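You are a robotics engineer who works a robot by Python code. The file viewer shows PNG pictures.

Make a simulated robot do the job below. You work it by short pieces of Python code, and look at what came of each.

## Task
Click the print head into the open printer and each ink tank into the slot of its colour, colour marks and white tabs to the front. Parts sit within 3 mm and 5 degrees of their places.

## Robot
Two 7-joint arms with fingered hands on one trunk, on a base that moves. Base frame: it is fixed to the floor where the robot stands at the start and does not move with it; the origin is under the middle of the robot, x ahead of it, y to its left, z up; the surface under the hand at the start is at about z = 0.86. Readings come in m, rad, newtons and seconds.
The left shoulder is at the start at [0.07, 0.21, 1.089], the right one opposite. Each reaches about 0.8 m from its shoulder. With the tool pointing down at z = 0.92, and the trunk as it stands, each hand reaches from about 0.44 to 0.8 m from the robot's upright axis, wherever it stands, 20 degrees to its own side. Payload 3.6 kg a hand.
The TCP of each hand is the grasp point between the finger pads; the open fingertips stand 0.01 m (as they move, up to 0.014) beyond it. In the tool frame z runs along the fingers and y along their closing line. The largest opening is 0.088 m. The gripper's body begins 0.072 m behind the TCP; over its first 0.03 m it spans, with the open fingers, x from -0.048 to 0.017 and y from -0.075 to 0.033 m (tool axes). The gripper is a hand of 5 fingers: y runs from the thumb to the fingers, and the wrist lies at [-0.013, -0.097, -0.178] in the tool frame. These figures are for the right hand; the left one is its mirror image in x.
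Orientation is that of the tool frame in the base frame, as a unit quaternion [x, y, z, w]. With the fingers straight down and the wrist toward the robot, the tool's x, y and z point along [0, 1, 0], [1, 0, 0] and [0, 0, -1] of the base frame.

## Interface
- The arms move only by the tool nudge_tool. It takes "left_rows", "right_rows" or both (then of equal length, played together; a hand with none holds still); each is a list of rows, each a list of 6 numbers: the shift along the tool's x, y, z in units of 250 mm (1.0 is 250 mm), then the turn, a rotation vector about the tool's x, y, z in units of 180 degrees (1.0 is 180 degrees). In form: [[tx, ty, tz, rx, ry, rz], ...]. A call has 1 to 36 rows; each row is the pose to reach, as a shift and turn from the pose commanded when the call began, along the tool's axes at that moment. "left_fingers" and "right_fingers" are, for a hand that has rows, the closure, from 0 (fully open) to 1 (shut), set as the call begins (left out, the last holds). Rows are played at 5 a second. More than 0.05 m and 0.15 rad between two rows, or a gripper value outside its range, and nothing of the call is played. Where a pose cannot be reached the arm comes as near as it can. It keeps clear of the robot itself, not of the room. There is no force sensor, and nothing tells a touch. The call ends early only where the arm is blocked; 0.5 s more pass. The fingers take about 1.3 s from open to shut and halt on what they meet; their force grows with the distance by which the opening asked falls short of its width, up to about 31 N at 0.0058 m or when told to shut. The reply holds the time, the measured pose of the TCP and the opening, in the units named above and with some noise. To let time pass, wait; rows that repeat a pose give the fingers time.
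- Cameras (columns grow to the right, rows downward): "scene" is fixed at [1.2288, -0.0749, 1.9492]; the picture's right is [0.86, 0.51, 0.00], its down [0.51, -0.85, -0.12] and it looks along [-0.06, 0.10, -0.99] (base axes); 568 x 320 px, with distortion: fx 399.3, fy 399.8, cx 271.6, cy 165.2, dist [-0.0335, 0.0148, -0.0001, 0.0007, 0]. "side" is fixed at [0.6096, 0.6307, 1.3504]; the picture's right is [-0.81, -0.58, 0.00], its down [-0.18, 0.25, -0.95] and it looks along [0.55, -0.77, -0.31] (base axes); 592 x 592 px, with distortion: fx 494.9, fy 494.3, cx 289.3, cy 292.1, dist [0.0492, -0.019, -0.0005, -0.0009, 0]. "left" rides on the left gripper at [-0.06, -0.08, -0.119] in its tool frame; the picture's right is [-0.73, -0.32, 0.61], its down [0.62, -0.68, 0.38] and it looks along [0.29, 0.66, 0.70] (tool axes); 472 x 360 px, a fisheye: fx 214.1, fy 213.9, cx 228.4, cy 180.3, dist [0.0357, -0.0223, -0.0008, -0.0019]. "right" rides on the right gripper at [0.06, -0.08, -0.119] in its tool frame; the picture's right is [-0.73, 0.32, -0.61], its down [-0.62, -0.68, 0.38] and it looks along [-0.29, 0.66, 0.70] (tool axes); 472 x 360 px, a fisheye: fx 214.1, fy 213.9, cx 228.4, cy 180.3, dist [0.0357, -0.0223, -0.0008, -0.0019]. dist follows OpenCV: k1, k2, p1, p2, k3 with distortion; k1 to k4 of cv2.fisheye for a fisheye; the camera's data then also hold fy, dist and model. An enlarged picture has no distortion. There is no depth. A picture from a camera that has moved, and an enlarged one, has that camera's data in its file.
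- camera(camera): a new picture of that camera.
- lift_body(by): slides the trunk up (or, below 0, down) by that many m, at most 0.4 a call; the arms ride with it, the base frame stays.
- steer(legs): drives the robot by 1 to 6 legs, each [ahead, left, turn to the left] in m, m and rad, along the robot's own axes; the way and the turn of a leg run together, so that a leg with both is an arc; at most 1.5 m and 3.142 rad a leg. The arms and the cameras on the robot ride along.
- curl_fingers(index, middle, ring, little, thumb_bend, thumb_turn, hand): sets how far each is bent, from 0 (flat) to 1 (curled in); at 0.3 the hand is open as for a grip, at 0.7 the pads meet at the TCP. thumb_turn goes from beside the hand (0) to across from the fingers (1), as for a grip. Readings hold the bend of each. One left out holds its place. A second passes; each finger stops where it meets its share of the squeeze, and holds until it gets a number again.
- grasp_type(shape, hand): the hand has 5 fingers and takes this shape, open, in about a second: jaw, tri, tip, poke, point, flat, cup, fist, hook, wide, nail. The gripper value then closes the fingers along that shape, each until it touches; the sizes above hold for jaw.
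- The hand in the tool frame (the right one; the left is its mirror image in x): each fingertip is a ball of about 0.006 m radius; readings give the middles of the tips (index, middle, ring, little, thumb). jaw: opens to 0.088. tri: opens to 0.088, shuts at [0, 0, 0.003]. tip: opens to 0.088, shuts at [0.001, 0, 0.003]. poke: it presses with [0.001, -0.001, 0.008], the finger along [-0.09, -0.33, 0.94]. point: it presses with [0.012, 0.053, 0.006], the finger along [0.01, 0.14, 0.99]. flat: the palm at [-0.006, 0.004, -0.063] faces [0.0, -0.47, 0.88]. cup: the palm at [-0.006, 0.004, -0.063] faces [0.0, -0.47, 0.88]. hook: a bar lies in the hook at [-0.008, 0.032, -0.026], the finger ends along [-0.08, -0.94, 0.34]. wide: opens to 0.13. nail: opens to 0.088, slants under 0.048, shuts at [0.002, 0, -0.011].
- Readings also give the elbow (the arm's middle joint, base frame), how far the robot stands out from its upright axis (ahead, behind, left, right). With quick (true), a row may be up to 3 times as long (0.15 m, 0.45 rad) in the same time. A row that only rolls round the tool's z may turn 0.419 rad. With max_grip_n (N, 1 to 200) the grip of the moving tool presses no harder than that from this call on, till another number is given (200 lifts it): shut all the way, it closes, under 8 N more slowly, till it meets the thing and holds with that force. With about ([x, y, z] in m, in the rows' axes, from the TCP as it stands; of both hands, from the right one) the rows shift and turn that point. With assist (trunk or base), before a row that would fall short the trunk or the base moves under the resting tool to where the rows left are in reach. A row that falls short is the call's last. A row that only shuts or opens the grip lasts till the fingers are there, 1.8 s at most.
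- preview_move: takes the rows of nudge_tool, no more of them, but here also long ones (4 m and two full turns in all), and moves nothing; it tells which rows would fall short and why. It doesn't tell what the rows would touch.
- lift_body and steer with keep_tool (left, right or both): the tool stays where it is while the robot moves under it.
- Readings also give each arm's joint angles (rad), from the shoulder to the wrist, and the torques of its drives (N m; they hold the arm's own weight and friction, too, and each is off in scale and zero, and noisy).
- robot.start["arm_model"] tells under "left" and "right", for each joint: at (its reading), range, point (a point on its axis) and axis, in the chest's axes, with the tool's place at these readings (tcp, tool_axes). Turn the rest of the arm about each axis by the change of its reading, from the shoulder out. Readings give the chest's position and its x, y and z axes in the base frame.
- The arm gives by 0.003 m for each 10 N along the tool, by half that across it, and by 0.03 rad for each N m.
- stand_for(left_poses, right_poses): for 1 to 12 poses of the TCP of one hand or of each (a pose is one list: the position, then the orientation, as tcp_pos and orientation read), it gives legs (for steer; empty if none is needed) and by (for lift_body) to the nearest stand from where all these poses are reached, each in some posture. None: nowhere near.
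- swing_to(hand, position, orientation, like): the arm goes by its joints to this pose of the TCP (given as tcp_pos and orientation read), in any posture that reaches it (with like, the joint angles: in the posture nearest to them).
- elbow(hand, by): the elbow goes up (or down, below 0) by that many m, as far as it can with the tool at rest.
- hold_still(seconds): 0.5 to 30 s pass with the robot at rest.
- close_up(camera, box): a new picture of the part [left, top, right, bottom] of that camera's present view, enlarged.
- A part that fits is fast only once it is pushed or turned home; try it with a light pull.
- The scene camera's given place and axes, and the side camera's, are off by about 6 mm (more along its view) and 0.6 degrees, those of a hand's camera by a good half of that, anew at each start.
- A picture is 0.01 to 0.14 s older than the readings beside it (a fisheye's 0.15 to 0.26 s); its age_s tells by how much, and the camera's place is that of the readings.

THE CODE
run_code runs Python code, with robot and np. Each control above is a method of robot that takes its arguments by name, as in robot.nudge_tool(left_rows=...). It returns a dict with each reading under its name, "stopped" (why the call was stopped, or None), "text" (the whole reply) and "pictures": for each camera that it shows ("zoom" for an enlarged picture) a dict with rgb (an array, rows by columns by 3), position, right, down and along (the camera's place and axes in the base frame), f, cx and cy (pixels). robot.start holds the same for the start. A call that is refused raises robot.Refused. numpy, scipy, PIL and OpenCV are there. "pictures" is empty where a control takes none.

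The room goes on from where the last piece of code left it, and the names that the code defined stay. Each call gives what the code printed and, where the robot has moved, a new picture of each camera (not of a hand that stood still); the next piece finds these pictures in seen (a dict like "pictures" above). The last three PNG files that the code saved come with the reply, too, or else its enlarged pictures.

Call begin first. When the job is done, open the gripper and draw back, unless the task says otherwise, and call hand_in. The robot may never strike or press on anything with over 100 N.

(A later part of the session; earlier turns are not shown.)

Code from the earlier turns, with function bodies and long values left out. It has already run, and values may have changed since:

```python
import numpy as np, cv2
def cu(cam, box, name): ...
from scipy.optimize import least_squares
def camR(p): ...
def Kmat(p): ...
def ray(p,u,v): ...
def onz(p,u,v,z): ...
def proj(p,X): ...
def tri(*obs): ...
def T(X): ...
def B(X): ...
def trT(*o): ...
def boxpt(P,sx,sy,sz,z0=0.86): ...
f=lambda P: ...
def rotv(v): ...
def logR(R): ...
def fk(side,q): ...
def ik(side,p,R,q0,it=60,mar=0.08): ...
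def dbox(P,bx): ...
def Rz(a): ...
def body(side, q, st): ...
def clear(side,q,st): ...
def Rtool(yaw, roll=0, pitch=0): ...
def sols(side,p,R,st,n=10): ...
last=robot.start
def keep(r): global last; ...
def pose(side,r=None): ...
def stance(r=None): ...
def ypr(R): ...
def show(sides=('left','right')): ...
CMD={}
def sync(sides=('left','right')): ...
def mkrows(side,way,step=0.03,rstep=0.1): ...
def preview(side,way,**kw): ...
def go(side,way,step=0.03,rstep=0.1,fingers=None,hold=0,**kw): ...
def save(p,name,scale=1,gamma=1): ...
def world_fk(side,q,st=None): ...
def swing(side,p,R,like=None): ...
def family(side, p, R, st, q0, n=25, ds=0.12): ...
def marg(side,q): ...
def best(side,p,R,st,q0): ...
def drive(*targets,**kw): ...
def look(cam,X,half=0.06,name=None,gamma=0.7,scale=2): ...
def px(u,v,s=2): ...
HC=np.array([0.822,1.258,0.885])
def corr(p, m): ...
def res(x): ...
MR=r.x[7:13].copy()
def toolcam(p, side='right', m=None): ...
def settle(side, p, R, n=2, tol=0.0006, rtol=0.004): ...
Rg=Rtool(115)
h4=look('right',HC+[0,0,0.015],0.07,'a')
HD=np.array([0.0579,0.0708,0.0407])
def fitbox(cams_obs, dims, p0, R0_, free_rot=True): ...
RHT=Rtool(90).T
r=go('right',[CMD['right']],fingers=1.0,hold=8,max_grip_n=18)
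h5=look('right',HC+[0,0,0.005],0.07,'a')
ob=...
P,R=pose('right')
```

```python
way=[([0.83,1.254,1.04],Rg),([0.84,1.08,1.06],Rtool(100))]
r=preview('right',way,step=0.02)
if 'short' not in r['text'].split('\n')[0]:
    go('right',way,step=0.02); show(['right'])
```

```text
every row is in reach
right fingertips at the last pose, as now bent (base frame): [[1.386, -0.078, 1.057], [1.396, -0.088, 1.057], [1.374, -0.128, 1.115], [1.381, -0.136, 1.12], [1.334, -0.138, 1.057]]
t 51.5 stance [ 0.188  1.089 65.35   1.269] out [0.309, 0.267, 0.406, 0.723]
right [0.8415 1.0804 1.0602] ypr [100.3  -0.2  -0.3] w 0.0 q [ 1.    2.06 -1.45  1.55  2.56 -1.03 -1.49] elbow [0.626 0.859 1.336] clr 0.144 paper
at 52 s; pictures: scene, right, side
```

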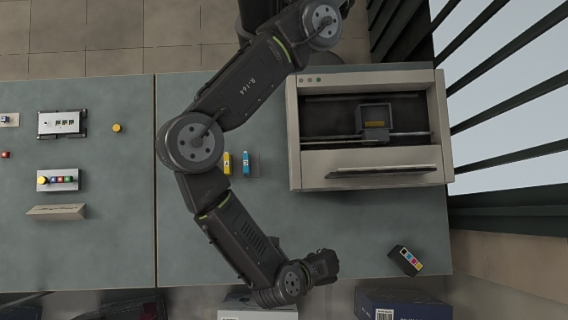

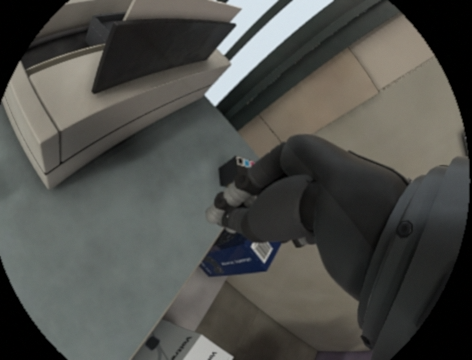

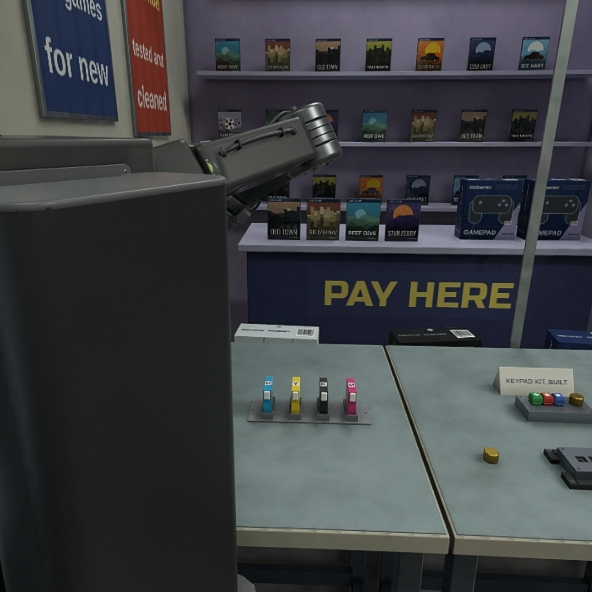

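```python
print(last['right_fingertips'],last['right_bend'])
X=T(onz(seen['scene'],405,260,0.89)); print(X)
s2=look('scene',X,0.07,'a')
go('right',[CMD['right']],fingers=0.0,hold=6)
h7=look('right',X,0.07,'b')
```

```text
[[0.008, -0.0026, 0.0024], [-0.009, -0.0025, -0.001], [-0.0211, -0.0061, -0.0502], [-0.0305, -0.0071, -0.0549], [0.001, 0.0106, -0.003]] [0.72, 0.74, 0.98, 0.99, 0.7, 1.0]
[0.8758 1.3281 0.89  ]
at 58 s; pictures: scene, right, side, a.png, b.png
```

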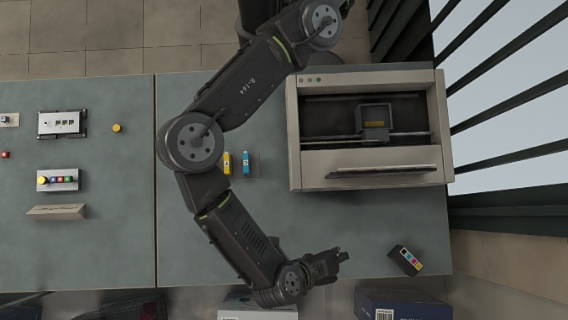

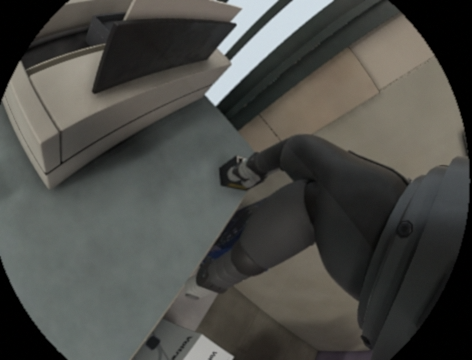

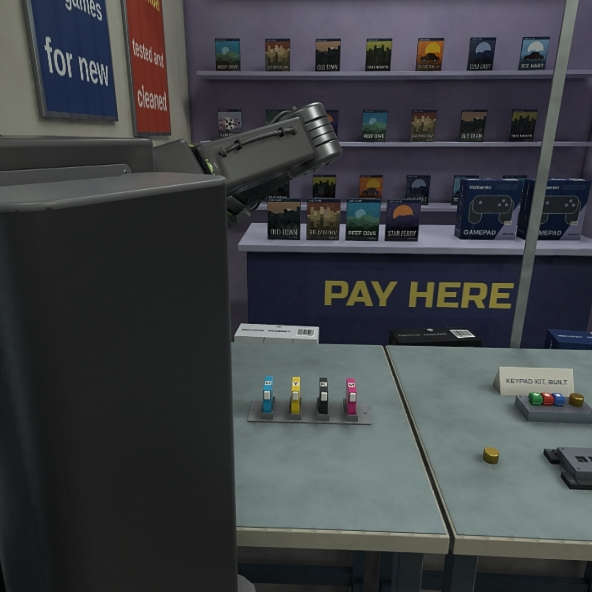

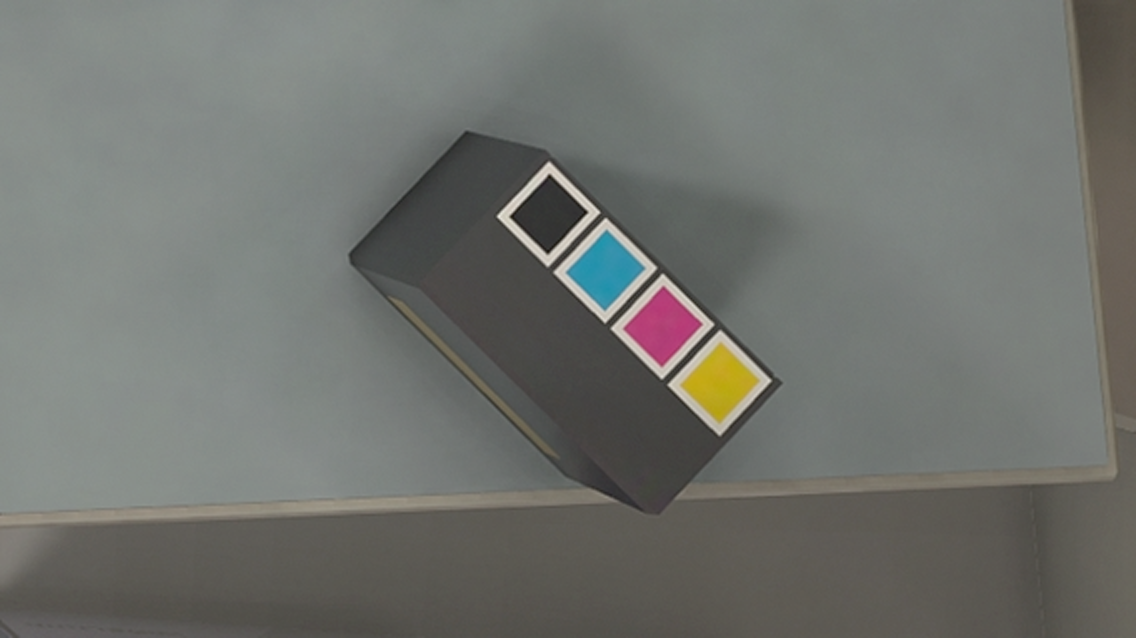

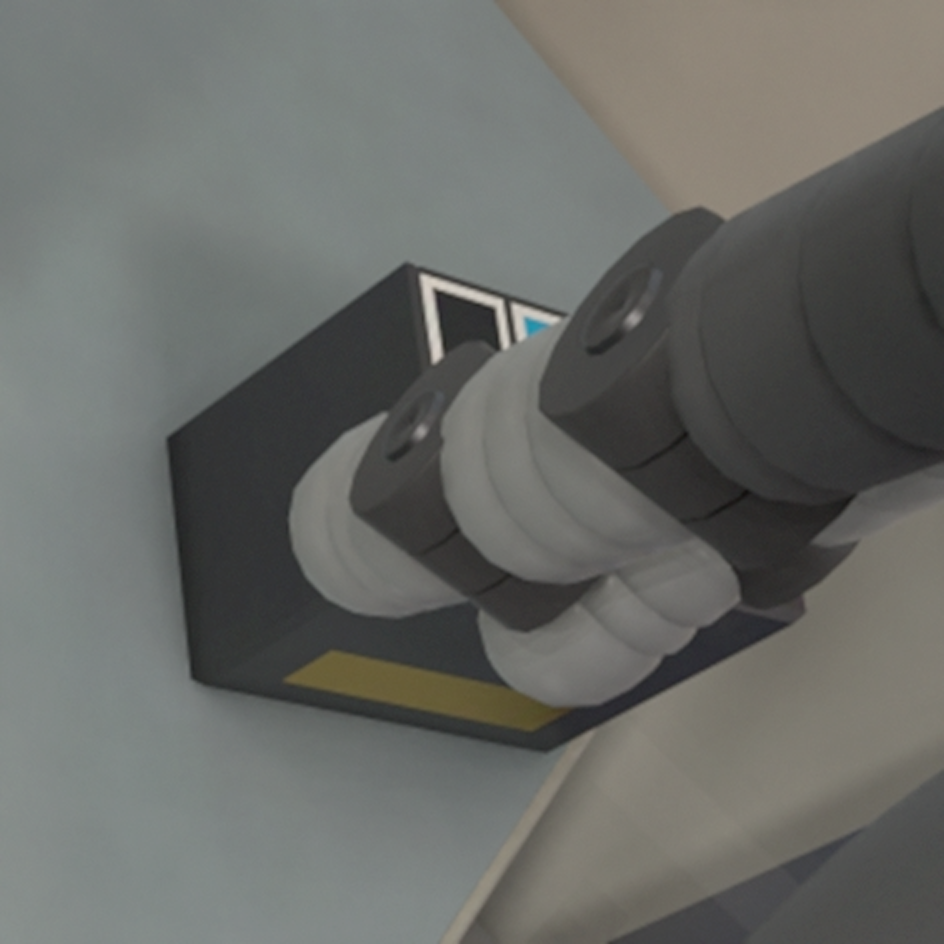

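```python
way=[([0.80,0.92,1.04],Rtool(93))]
r=preview('right',way)
if 'short' not in r['text'].split('\n')[0]:
    go('right',way); show(['right'])
    ims=[]
    def profile(w):
        P,R=pose('right'); p=look('side',P+R@[0,0,-0.035],0.075)
        im=(255*(p['rgb']/255.)**0.55).astype(np.uint8).copy()
        for t in last['right_fingertips']:
            u=proj(p,B(P+R@t))[0]; cv2.circle(im,(int(u[0]),int(u[1])),3,(255,0,0),-1)
        return im,p
    for shp,f in [('tri',0.2),('jaw',0.2),('jaw',0.35),('tip',0.43)]:
        keep(robot.grasp_type(shape=shp,hand='right'))
        go('right',[CMD['right']],fingers=f,hold=8); print(shp,last['right_gripper_width'],last['right_fingertips'])
        ims.append(profile(0)[0])
    save(np.vstack([np.hstack(ims[:2]),np.hstack(ims[2:])]),'a')
```

```text
every row is in reach
right fingertips at the last pose, as now bent (base frame): [[1.24, -0.132, 1.036], [1.252, -0.141, 1.037], [1.215, -0.186, 1.087], [1.22, -0.194, 1.092], [1.167, -0.195, 1.039]]
t 60.4 stance [ 0.188  1.088 65.345  1.27 ] out [0.267, 0.267, 0.406, 0.738]
right [0.8012 0.9196 1.0422] ypr [93.2 -0.1 -0.2] w 0.082 q [ 1.26  2.35 -1.76  1.49  2.54 -1.17 -1.69] elbow [0.545 0.796 1.322] clr 0.191 printer
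tri 0.0703 [[0.0073, 0.0407, 0.0038], [-0.0075, 0.0405, 0.0028], [-0.021, -0.0062, -0.0476], [-0.0304, -0.0076, -0.052], [0.0007, -0.0419, 0.0029]]
jaw 0.0711 [[0.0055, 0.0408, 0.0038], [-0.0093, 0.0416, 0.0029], [-0.0232, 0.0419, -0.0004], [-0.0368, 0.0411, -0.0126], [-0.0004, -0.0406, 0.0036]]
jaw 0.0601 [[0.0044, 0.0351, 0.0047], [-0.0088, 0.0345, 0.0032], [-0.0231, 0.0346, 0.0003], [-0.0366, 0.0352, -0.0101], [-0.0001, -0.0353, 0.0018]]
tip 0.0501 [[-0.0005, 0.0303, 0.003], [-0.0068, -0.0029, -0.0402], [-0.021, -0.0065, -0.0473], [-0.0312, -0.0068, -0.0526], [0.0001, -0.0325, 0.0022]]
at 74 s; pictures: scene, right, side, a.png
```

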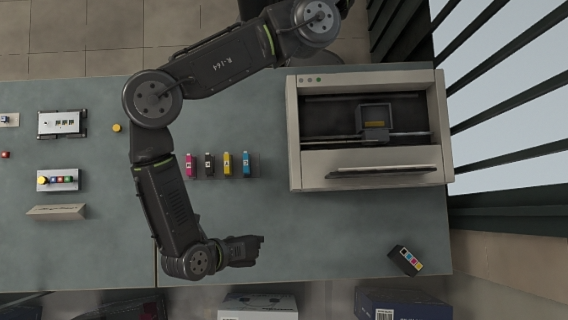

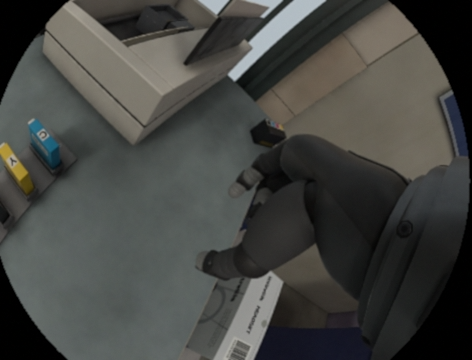

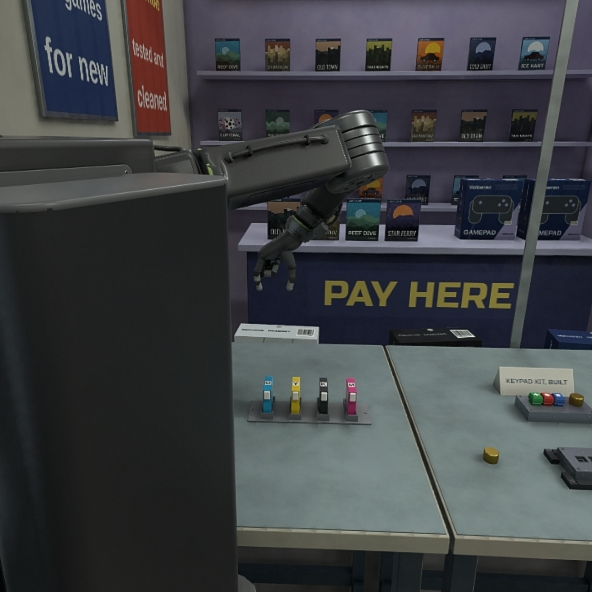

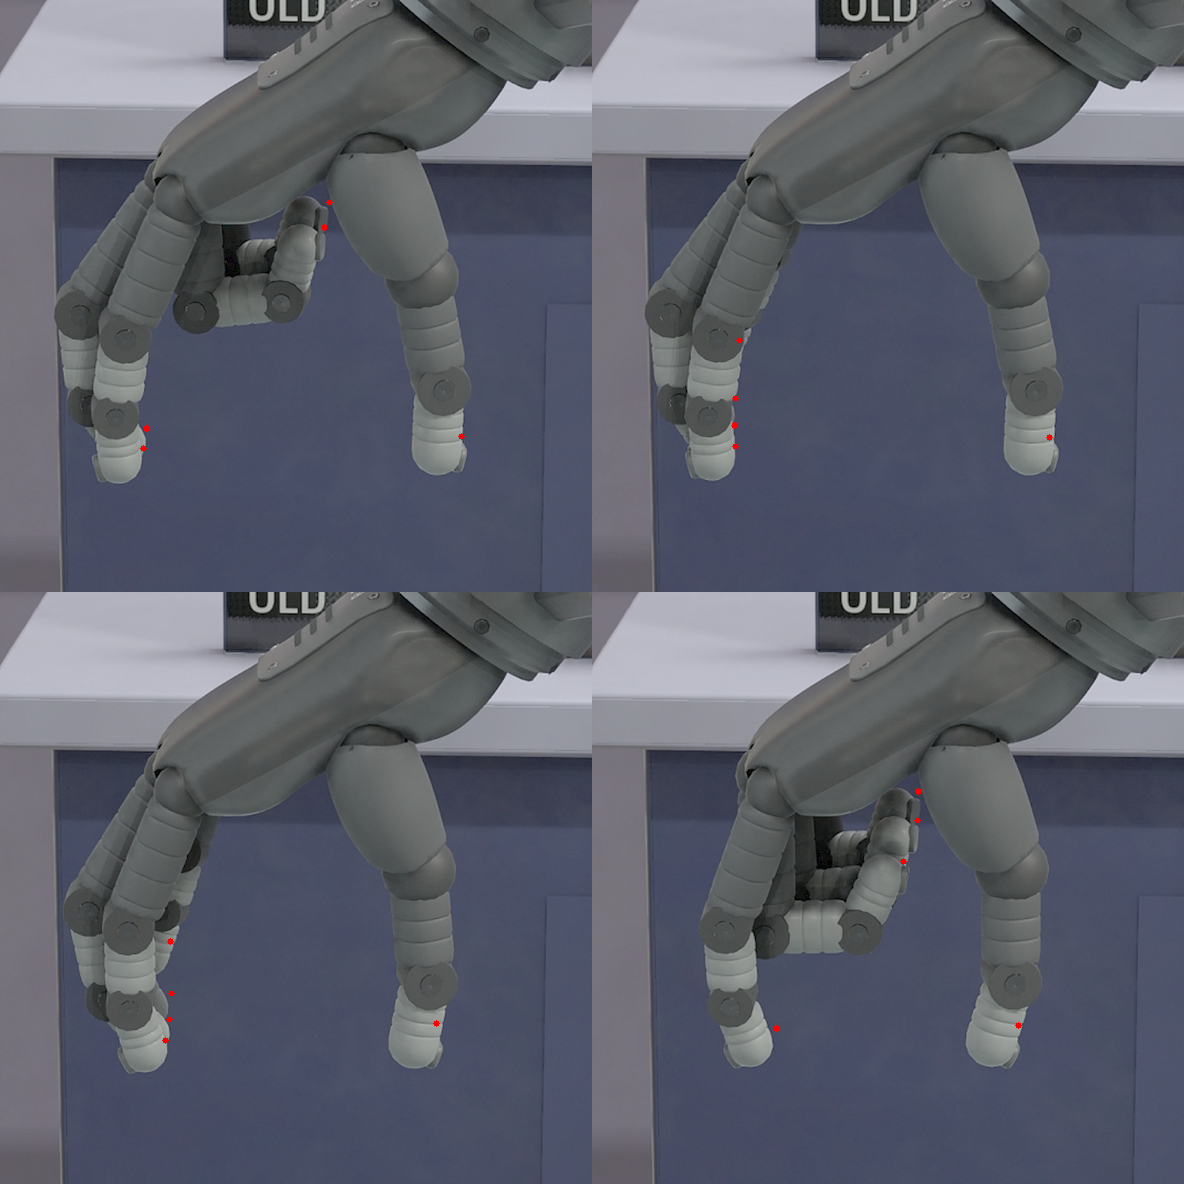

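```python
def TP(p):
    q=dict(p); q['position']=T(p['position']); q['right'],q['down'],q['along']=T(p['right']),T(p['down']),T(p['along']); return q
# head axes when lying on its back: depth axis (+x, front->back) points down
def Rlie(yaw): # yaw: direction from the K side to the Y side
    y=-np.array([np.cos(np.radians(yaw)),np.sin(np.radians(yaw)),0]); x=np.array([0,0,-1.]); return np.array([x,y,np.cross(x,y)]).T
print(Rlie(45))
ob=[((-1,1,1),(546,151)),((-1,-1,1),(782,382)),((1,1,1),(467,131)),((1,1,0),(349,256)),((-1,-1,0),(657,514)),((-1,1,0),(422,288))]
def fitlie(q,ob,z,x0):
    f=lambda x: np.concatenate([proj(q,np.array([x[0],x[1],z])+Rlie(x[2])@((np.array(s)*[.5,.5,1]-[0,0,.5])*HD))[0]-px(*uv) for s,uv in ob])
    r=least_squares(f,x0); return r.x,np.round(r.fun,1)
print(fitlie(TP(s2),ob,0.86+0.029,[0.876,1.328,45]))
ob7=[((-1,1,1),(409,262)),((1,1,1),(167,438)),((1,1,0),(192,679)),((1,-1,0),(548,752)),((-1,-1,0),(806,612))]
print(fitlie(TP(corr(h7,MR)),ob7,0.862+0.029,[0.876,1.328,45]))
# paper and its support, from the hand camera
for st in [stance(),(0.22,1.09,np.radians(65),1.27),(0.22,1.09,np.radians(65),1.33),(0.22,1.05,np.radians(75),1.3)]:
  for roll in (0,10,20,30):
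    print(np.round(st,2),roll,best('right',[0.876,1.324,0.903],Rtool(45,roll),st,[0.6,1.4,-1.0,1.3,2.0,-0.5,0]))
```

```text
[[ 0.     -0.7071 -0.7071]
 [ 0.     -0.7071  0.7071]
 [-1.     -0.      0.    ]]
(array([ 0.877 ,  1.3278, 42.6057]), array([ 0.4,  0.2,  0.9,  0. , -1. , -0.1, -1.2,  0.3,  0.9,  1.3, -0.1, -1.8]))
(array([ 0.8795,  1.326 , 41.8691]), array([ 0. , -0.1,  1.2,  0.3,  1.3,  0.2, -2. , -0.4, -1.1,  0.3]))
[0.19 1.09 1.14 1.27] 0 (1.0159875674454049, 0.051, 'paper', 0.37, array([ 1.55,  1.31, -2.2 ,  1.45,  0.97, -0.43,  1.02]), array([0.71, 1.03, 1.25]))
[0.19 1.09 1.14 1.27] 10 (1.1549095142636272, 0.058, 'paper', 0.38, array([ 1.52,  1.34, -2.18,  1.37,  1.43, -0.27,  0.65]), array([0.71, 1.02, 1.25]))
[0.19 1.09 1.14 1.27] 20 (1.2281866232074212, 0.061, 'paper', 0.41, array([ 1.45,  1.34, -2.16,  1.27,  2.4 , -0.23, -0.22]), array([0.71, 1.02, 1.24]))
[0.19 1.09 1.14 1.27] 30 (1.0112888431459568, 0.051, 'paper', 0.34, array([ 0.72,  1.33, -1.26,  1.15,  2.52, -0.42, -0.42]), array([0.7 , 1.01, 1.2 ]))
[0.22 1.09 1.13 1.27] 0 (1.2780339586968397, 0.064, 'paper', 0.39, array([ 1.54,  1.35, -2.17,  1.59,  0.79, -0.51,  1.19]), array([0.74, 1.02, 1.25]))
[0.22 1.09 1.13 1.27] 10 (1.41227733591988, 0.071, 'paper', 0.46, array([ 1.47,  1.39, -2.1 ,  1.53,  1.07, -0.33,  0.99]), array([0.74, 1.01, 1.25]))
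[0.22 1.09 1.13 1.27] 20 (1.454968527517005, 0.073, 'table', 0.45, array([ 1.44,  1.39, -2.12,  1.44,  1.83, -0.18,  0.33]), array([0.74, 1.01, 1.25]))
[0.22 1.09 1.13 1.27] 30 (1.2822917750931146, 0.064, 'table', 0.93, array([ 0.1 ,  1.28, -0.47,  1.33,  1.93, -0.45, -0.01]), array([0.72, 0.97, 1.17]))
[0.22 1.09 1.13 1.33] 0 (1.3152610727894223, 0.066, 'printer', 0.47, array([ 1.31,  1.24, -2.1 ,  1.44,  0.6 , -0.4 ,  1.42]), array([0.74, 1.05, 1.28]))
[0.22 1.09 1.13 1.33] 10 (1.5821922210464374, 0.079, 'table', 0.48, array([ 1.28,  1.26, -2.09,  1.37,  0.8 , -0.18,  1.3 ]), array([0.74, 1.04, 1.28]))
[0.22 1.09 1.13 1.33] 20 (1.4550873801280158, 0.073, 'table', 0.7, array([ 0.95,  1.29, -1.7 ,  1.27,  2.16, -0.13, -0.07]), array([0.74, 1.02, 1.26]))
[0.22 1.09 1.13 1.33] 30 (1.2822685198615653, 0.064, 'table', 0.44, array([ 0.4 ,  1.22, -0.96,  1.14,  2.43, -0.35, -0.46]), array([0.72, 1.  , 1.22]))
[0.22 1.05 1.31 1.3 ] 0 (1.3186780211354234, 0.066, 'printer', 0.64, array([ 1.21,  1.46, -1.92,  1.52,  0.69, -0.46,  1.31]), array([0.75, 1.03, 1.27]))
[0.22 1.05 1.31 1.3 ] 10 (1.566459846824216, 0.078, 'paper', 0.5, array([ 1.31,  1.48, -2.06,  1.46,  0.9 , -0.23,  1.22]), array([0.75, 1.03, 1.27]))
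[0.22 1.05 1.31 1.3 ] 20 (1.4567623254936486, 0.073, 'table', 0.55, array([ 1.13,  1.48, -1.92,  1.37,  2.32, -0.08, -0.1 ]), array([0.75, 1.03, 1.27]))
[0.22 1.05 1.31 1.3 ] 30 (1.2823262625801786, 0.064, 'table', 0.78, array([-0.29,  1.24, -0.12,  1.25,  2.08, -0.4 , -0.16]), array([0.72, 0.98, 1.19]))
at 74 s; pictures: none, as the robot has not moved
```

```python
keep(robot.grasp_type(shape='tri',hand='right'))
RgL=Rtool(42.3)
way=[([0.85,1.10,1.08],Rtool(80)),([0.878,1.326,1.06],RgL),([0.878,1.326,1.02],RgL)]
r=preview('right',way)
if 'short' not in r['text'].split('\n')[0]:
    go('right',way,fingers=0.0,hold=1); show(['right'])
    HL=np.array([0.878,1.326,0.891])
    h8=look('right',HL,0.06,'a')
    h8b=look('right',[0.67,1.24,1.06],0.17,'b')
```

```text
every row is in reach
right fingertips at the last pose, as now bent (base frame): [[1.638, -0.011, 1.018], [1.63, -0.025, 1.017], [1.578, -0.025, 1.067], [1.575, -0.034, 1.072], [1.54, 0.006, 1.019]]
t 79.8 stance [ 0.19   1.089 65.345  1.269] out [0.561, 0.267, 0.406, 0.585]
right [0.8783 1.3241 1.0215] ypr [42.7  0.   0. ] w 0.0881 q [-0.59  2.11 -0.13  1.64  1.32 -0.32  1.08] elbow [0.691 1.053 1.384] clr 0.075 paper
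at 80 s; pictures: scene, right, side, a.png, b.png
```

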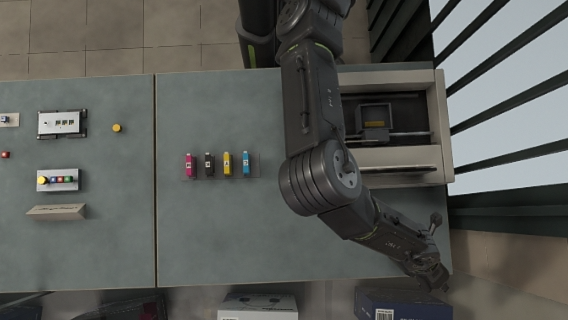

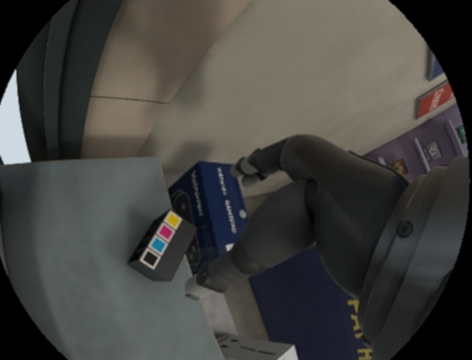

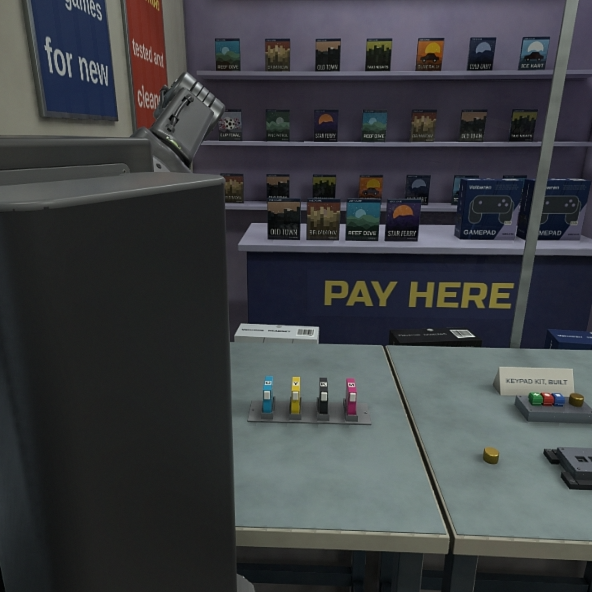

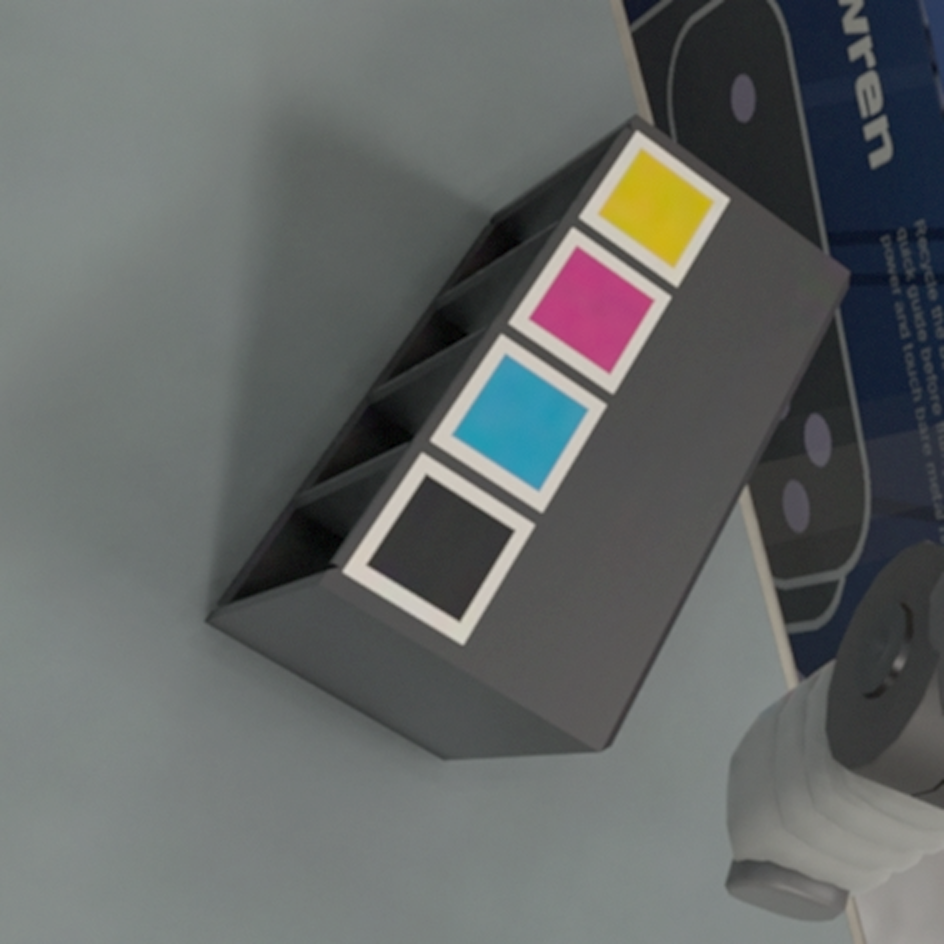

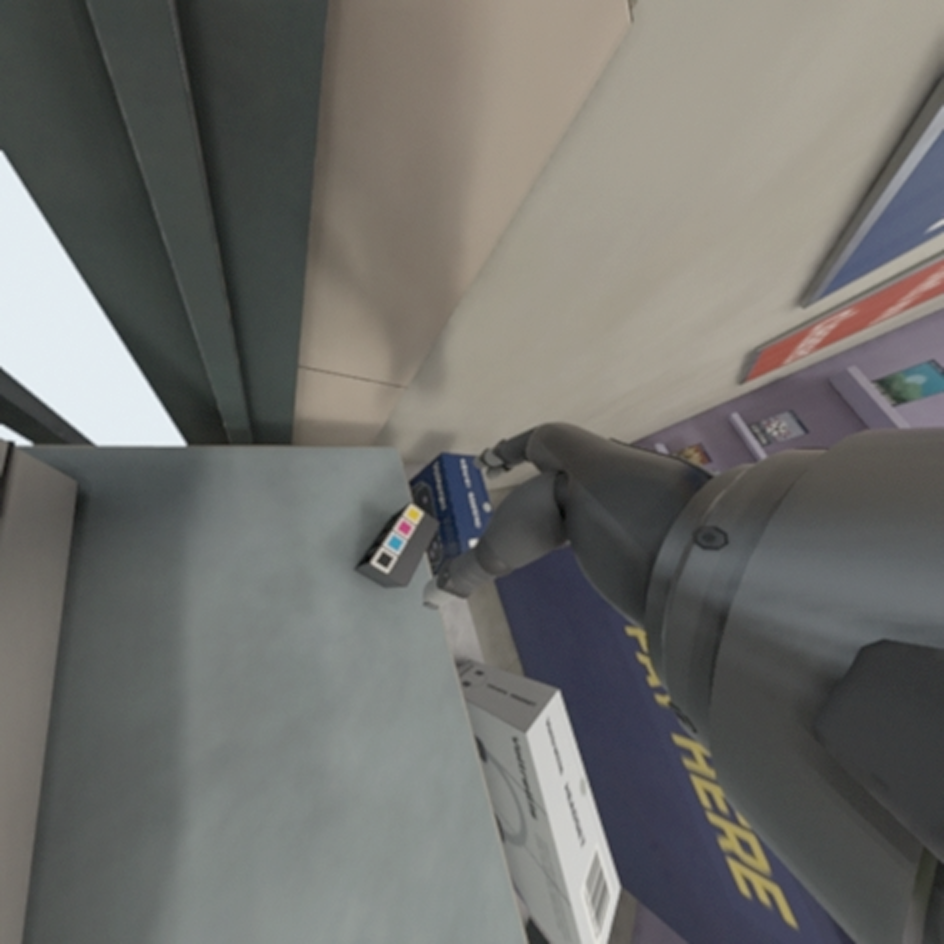

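```python
ob8=[((-1,1,1),(329,571)),((1,1,1),(207,621)),((1,1,0),(443,757)),((-1,1,0),(603,750)),((-1,-1,0),(850,274)),((-1,-1,1),(637,115))]
print(fitlie(TP(corr(h8,MR)),ob8,0.862+0.029,[0.876,1.328,45]))
print(fitbox([(TP(corr(h8,MR)),ob8)],HD,[0.89,1.31,0.891],Rlie(42.3)))
go('right',[([0.878,1.326,0.94],RgL)],step=0.015,hold=1); show(['right'])
h9=look('right',HL+[0,0,0.02],0.07,'a')
```

```text
(array([ 0.877 ,  1.3239, 41.7113]), array([-2.2,  1.9, -0. , -2.1,  1.5,  0.6,  0.5, -1.8,  0.2,  0.9,  0.4,  0.5]))
(array([0.8905, 1.3087, 0.8909]), array([-0.0929,  0.409 , -0.5821]), array([-1.3,  1.5, -0.9, -1.6,  0.7,  1.2,  1.2, -2.2,  0. ,  0.8,  0.5,  0.4]))
t 81.5 stance [ 0.19   1.09  65.345  1.269] out [0.562, 0.267, 0.406, 0.584]
right [0.8778 1.3266 0.9419] ypr [42.7  0.1  0.1] w 0.0881 q [-0.98  1.99  0.18  1.54  0.96 -0.33  1.33] elbow [0.712 1.062 1.32 ] clr 0.068 paper
at 81 s; pictures: scene, right, side, a.png
```

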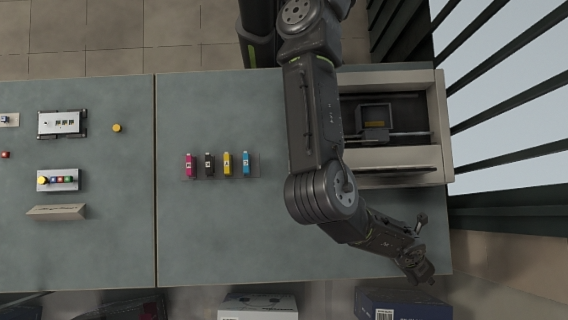

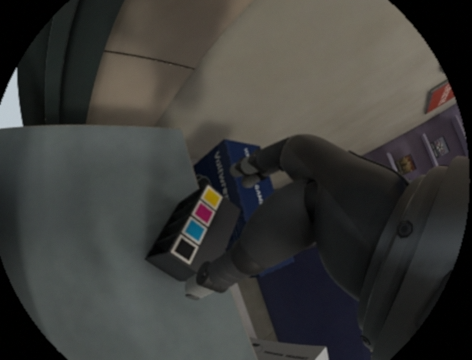

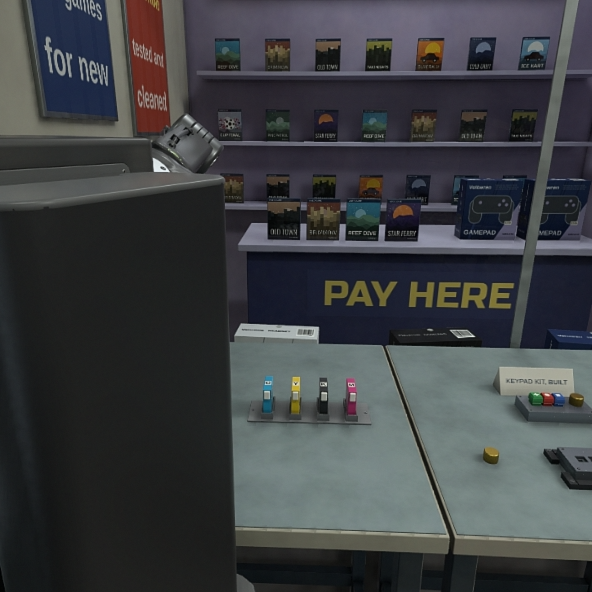

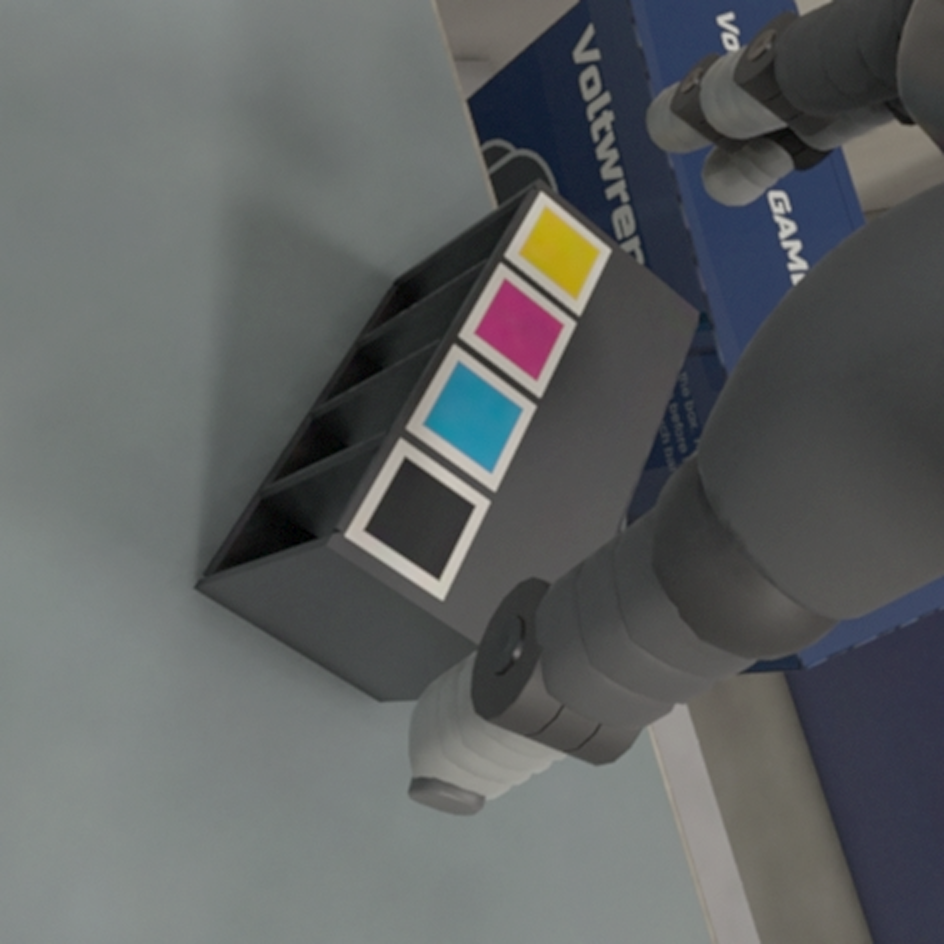

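```python
ob9=[((-1,1,1),(327,539)),((1,1,1),(195,585)),((1,1,0),(381,700)),((-1,-1,0),(700,315)),((-1,-1,1),(538,182)),((1,-1,1),(394,281))]
RLT=Rtool(45).T@Rlie(45)
p_,e_,r_=fitbox([(toolcam(h9,'right',MR),ob9)],HD,[-0.02,0,0.05],RLT); print(p_+rotv(np.radians(e_))@RLT@[0,0,HD[2]/2],e_,r_)
print(fitlie(TP(corr(h9,MR)),ob9,0.862+0.029,[0.876,1.328,45]))
RgL=Rtool(41.8)
way=[([0.8775,1.3245,0.94],RgL),([0.8775,1.3245,0.905],RgL)]
r=preview('right',way,step=0.008)
```

```text
[-0.0008  0.0002  0.0522] [-0.5792 -0.0401  0.7866] [ 0.2  0.2 -0.1 -0.   0.   0.2 -0.8  0.3  0.  -0.6  0.7 -0.1]
(array([ 0.8767,  1.3253, 41.7923]), array([ 0.8, -0. , -1.4,  0.8, -0.2,  1.7,  0.5, -0.5,  1. , -2.2,  0.3, -0.6]))
every row is in reach
right fingertips at the last pose, as now bent (base frame): [[1.637, -0.012, 0.903], [1.634, -0.026, 0.902], [1.576, -0.025, 0.952], [1.573, -0.035, 0.957], [1.539, 0.006, 0.904]]
at 81 s; pictures: scene, side
```

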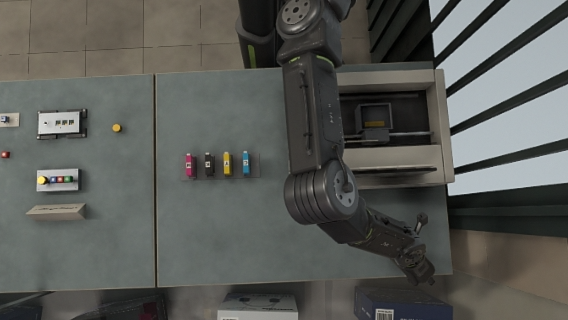

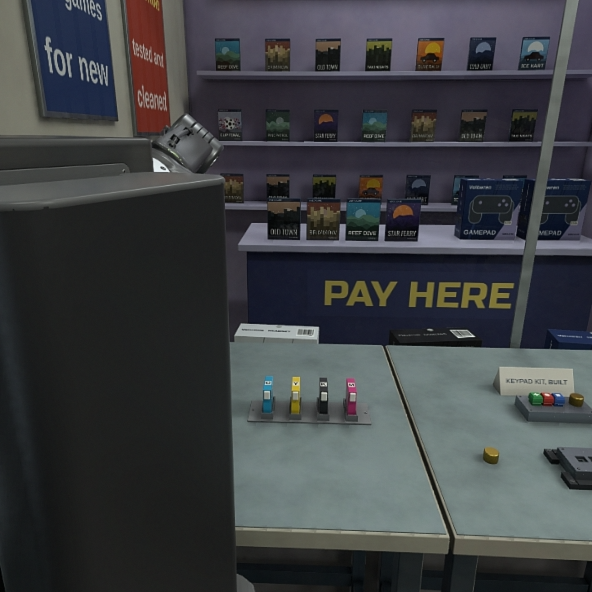

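```python
go('right',way,step=0.008,hold=1); show(['right'])
go('right',[CMD['right']],fingers=0.14,hold=3,max_grip_n=10); print(last['right_gripper_width'],last['right_fingertips'])
go('right',[CMD['right']],fingers=1.0,hold=6,max_grip_n=10); print(last['right_gripper_width'],last['right_fingertips'],last['right_bend'])
for i in range(3):
    keep(robot.hold_still(seconds=1.0)); print(last['right_gripper_width'],last['right_fingertips'],last['right_bend'])
P,R=pose('right')
h10=look('right',P+[0,0,-0.01],0.07,'a')
```

```text
t 83.1 stance [ 0.19   1.09  65.345  1.268] out [0.558, 0.267, 0.406, 0.584]
right [0.8756 1.3217 0.9046] ypr [42.3  0.1  0.1] w 0.0881 q [-1.16  1.99  0.3   1.48  0.8  -0.3   1.49] elbow [0.716 1.073 1.295] clr 0.06 paper
0.0753 [[0.0065, 0.0463, 0.0029], [-0.0068, 0.0428, 0.003], [-0.0213, -0.0047, -0.0509], [-0.0301, -0.0065, -0.055], [-0.0003, -0.0418, 0.0028]]
0.0698 [[0.0075, 0.0428, 0.0042], [-0.0077, 0.0409, 0.0026], [-0.0216, -0.0041, -0.0544], [-0.0309, -0.004, -0.0586], [-0.0006, -0.0383, 0.003]] [0.36, 0.38, 1.0, 1.0, 0.4, 0.98]
0.0697 [[0.0075, 0.0428, 0.0042], [-0.0077, 0.0409, 0.0026], [-0.0219, -0.0042, -0.0547], [-0.0309, -0.004, -0.0586], [-0.0006, -0.0383, 0.003]] [0.36, 0.38, 1.0, 1.0, 0.4, 0.98]
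0.0692 [[0.0075, 0.0428, 0.0042], [-0.0077, 0.0409, 0.0026], [-0.0219, -0.0042, -0.0547], [-0.0309, -0.004, -0.0586], [0.0008, -0.0378, 0.0032]] [0.36, 0.38, 1.0, 1.0, 0.41, 0.98]
0.0692 [[0.0075, 0.0428, 0.0042], [-0.0077, 0.0409, 0.0026], [-0.0219, -0.0042, -0.0547], [-0.0309, -0.004, -0.0586], [0.0008, -0.0378, 0.0032]] [0.36, 0.38, 1.0, 1.0, 0.41, 0.98]
at 90 s; pictures: scene, right, side, a.png
```

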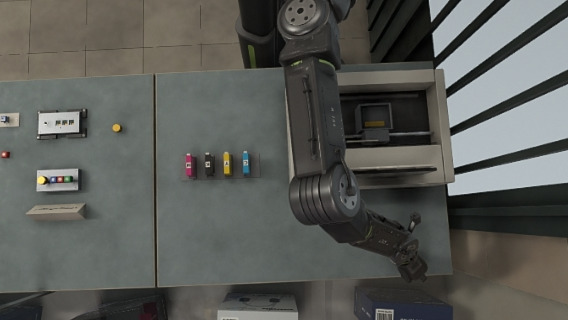

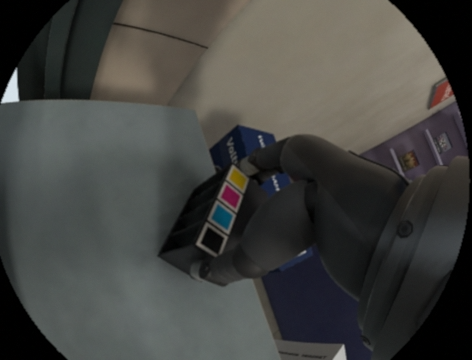

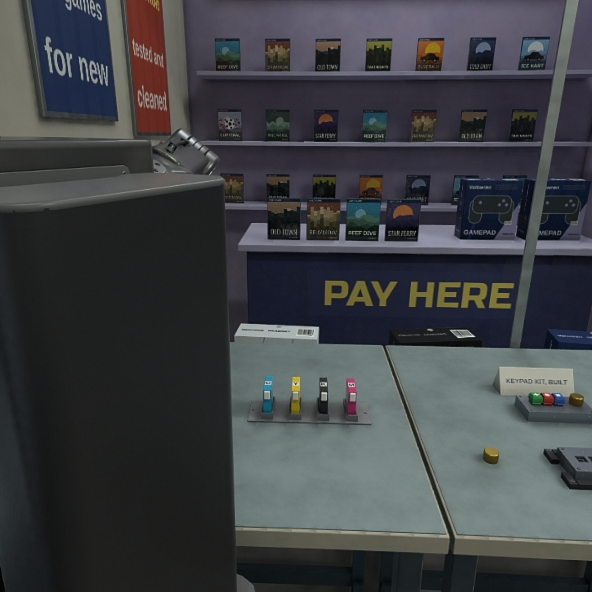

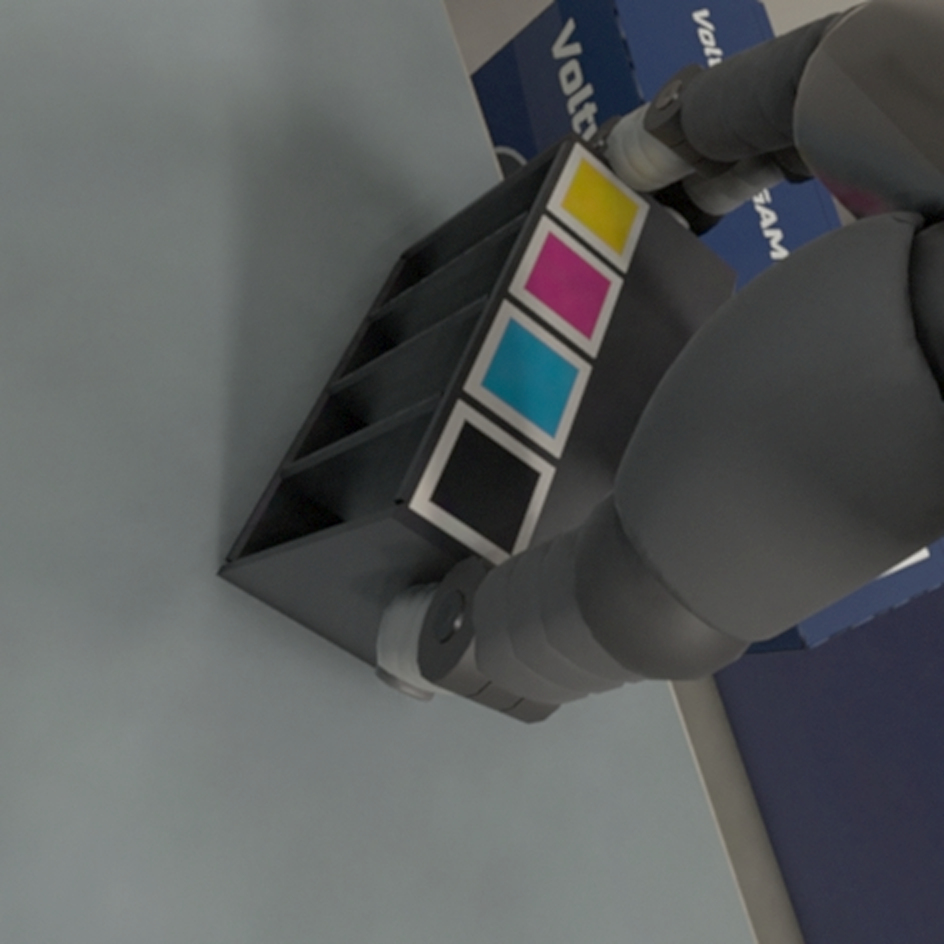

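```python
def grip(side='right'): print('w',last[side+'_gripper_width'],[last[side+'_fingertips'][i] for i in (0,1,4)])
way=[([0.876,1.322,0.912],RgL),([0.845,1.27,0.912],Rtool(58))]
r=preview('right',way,step=0.006,rstep=0.04)
if 'short' not in r['text'].split('\n')[0]:
    go('right',way,step=0.006,rstep=0.04,hold=1); show(['right']); grip()
    P,R=pose('right'); h11=look('right',P+[0,0,-0.01],0.07,'a')
```

```text
every row is in reach
right fingertips at the last pose, as now bent (base frame): [[1.566, -0.001, 0.908], [1.565, -0.015, 0.909], [1.52, -0.031, 0.967], [1.521, -0.04, 0.971], [1.485, -0.009, 0.909]]
t 93.0 stance [ 0.189  1.089 65.345  1.269] out [0.499, 0.267, 0.406, 0.588]
right [0.8453 1.2701 0.9116] ypr [58.   0.2  0.2] w 0.0707 q [-0.74  1.86 -0.12  1.65  0.71 -0.13  1.25] elbow [0.71  1.013 1.311] clr 0.041 paper
w 0.0707 [[0.0075, 0.0428, 0.0042], [-0.0077, 0.0412, 0.003], [0.0003, -0.0391, 0.0028]]
at 93 s; pictures: scene, right, side, a.png
```

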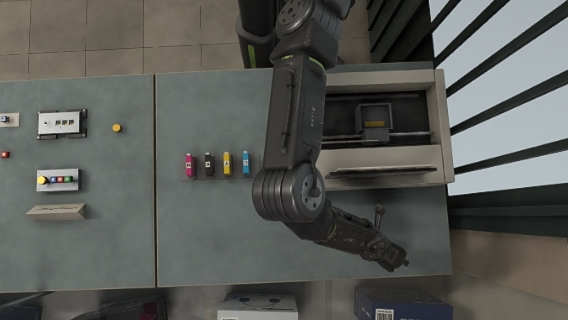

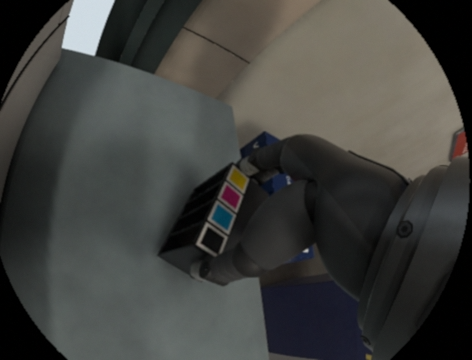

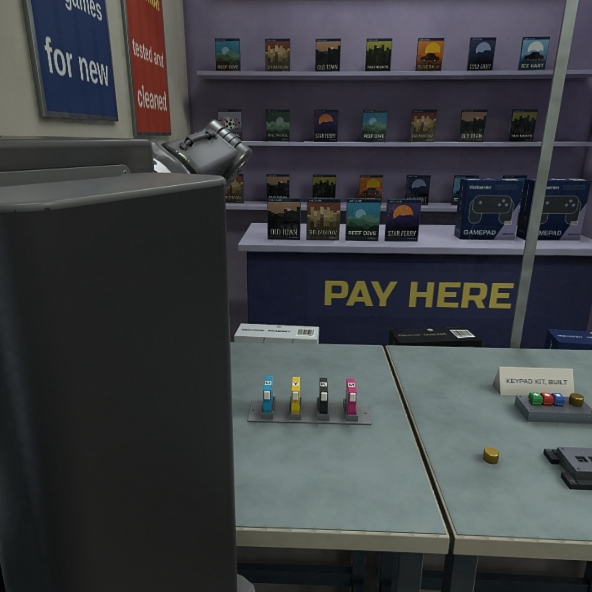

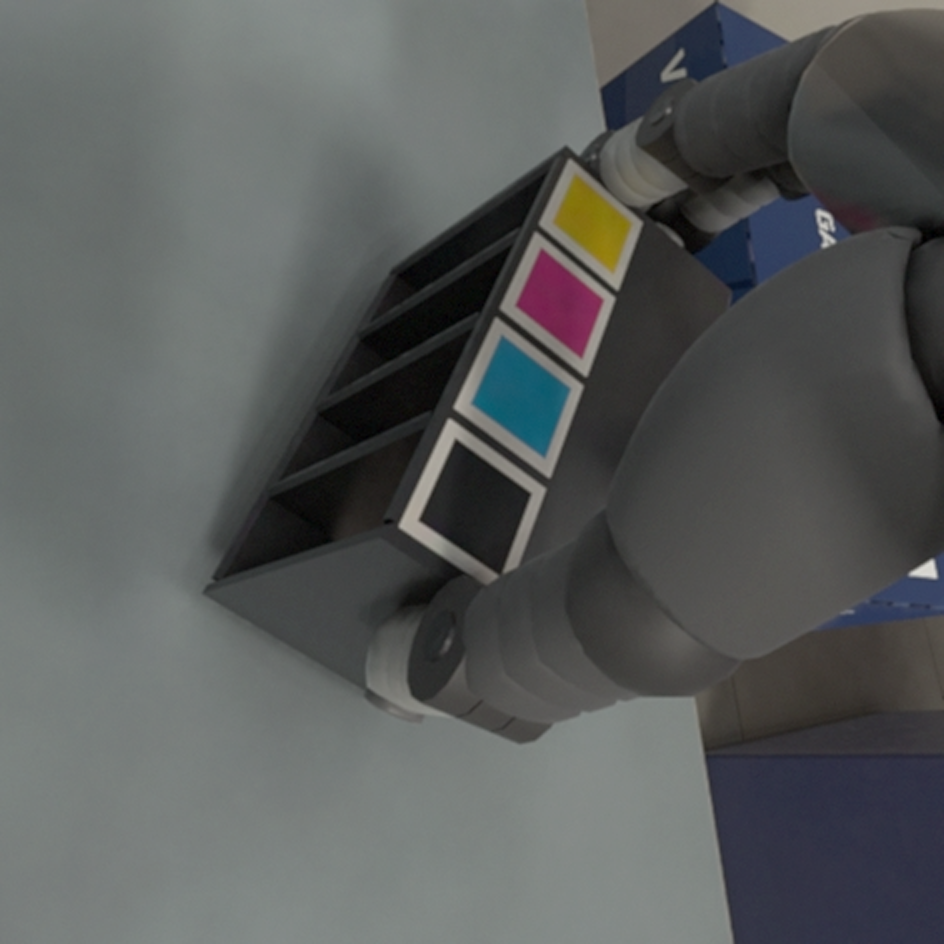

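```python
way=[([0.835,1.17,0.912],Rtool(68))]
r=preview('right',way,step=0.008,rstep=0.04)
if 'short' not in r['text'].split('\n')[0]:
    go('right',way,step=0.008,rstep=0.04,hold=1); show(['right']); grip()
    if last['right_gripper_width']>0.06:
        way=[([0.82,1.06,0.912],Rtool(68))]
        r=preview('right',way,step=0.008,rstep=0.04)
        if 'short' not in r['text'].split('\n')[0]:
            go('right',way,step=0.008,rstep=0.04,hold=1); show(['right']); grip()
    P,R=pose('right'); h11=look('right',P+[0,0,-0.01],0.07,'a')
```

```text
every row is in reach
right fingertips at the last pose, as now bent (base frame): [[1.475, -0.041, 0.908], [1.477, -0.056, 0.909], [1.435, -0.079, 0.967], [1.437, -0.087, 0.971], [1.397, -0.064, 0.909]]
t 96.2 stance [ 0.189  1.089 65.345  1.269] out [0.404, 0.267, 0.406, 0.623]
right [0.8342 1.1685 0.9138] ypr [68.1  0.4  0. ] w 0.0707 q [-0.    1.85 -0.99  1.7   0.63  0.16  1.06] elbow [0.687 0.954 1.331] clr 0.04 paper
w 0.0707 [[0.0075, 0.0428, 0.0042], [-0.0077, 0.0412, 0.003], [0.0003, -0.0374, 0.0032]]
every row is in reach
right fingertips at the last pose, as now bent (base frame): [[1.375, -0.089, 0.908], [1.377, -0.104, 0.909], [1.335, -0.127, 0.967], [1.337, -0.136, 0.971], [1.298, -0.112, 0.909]]
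t 100.0 stance [ 0.189  1.089 65.345  1.27 ] out [0.297, 0.267, 0.406, 0.66]
right [0.8197 1.0576 0.9132] ypr [68.   0.4 -0.1] w 0.0718 q [ 0.38  1.94 -1.58  1.7   0.79  0.38  0.78] elbow [0.663 0.912 1.349] clr 0.044 printer
w 0.0718 [[0.0069, 0.0435, 0.0037], [-0.0074, 0.0413, 0.0039], [0.0003, -0.0374, 0.0032]]
at 100 s; pictures: scene, right, side, a.png
```

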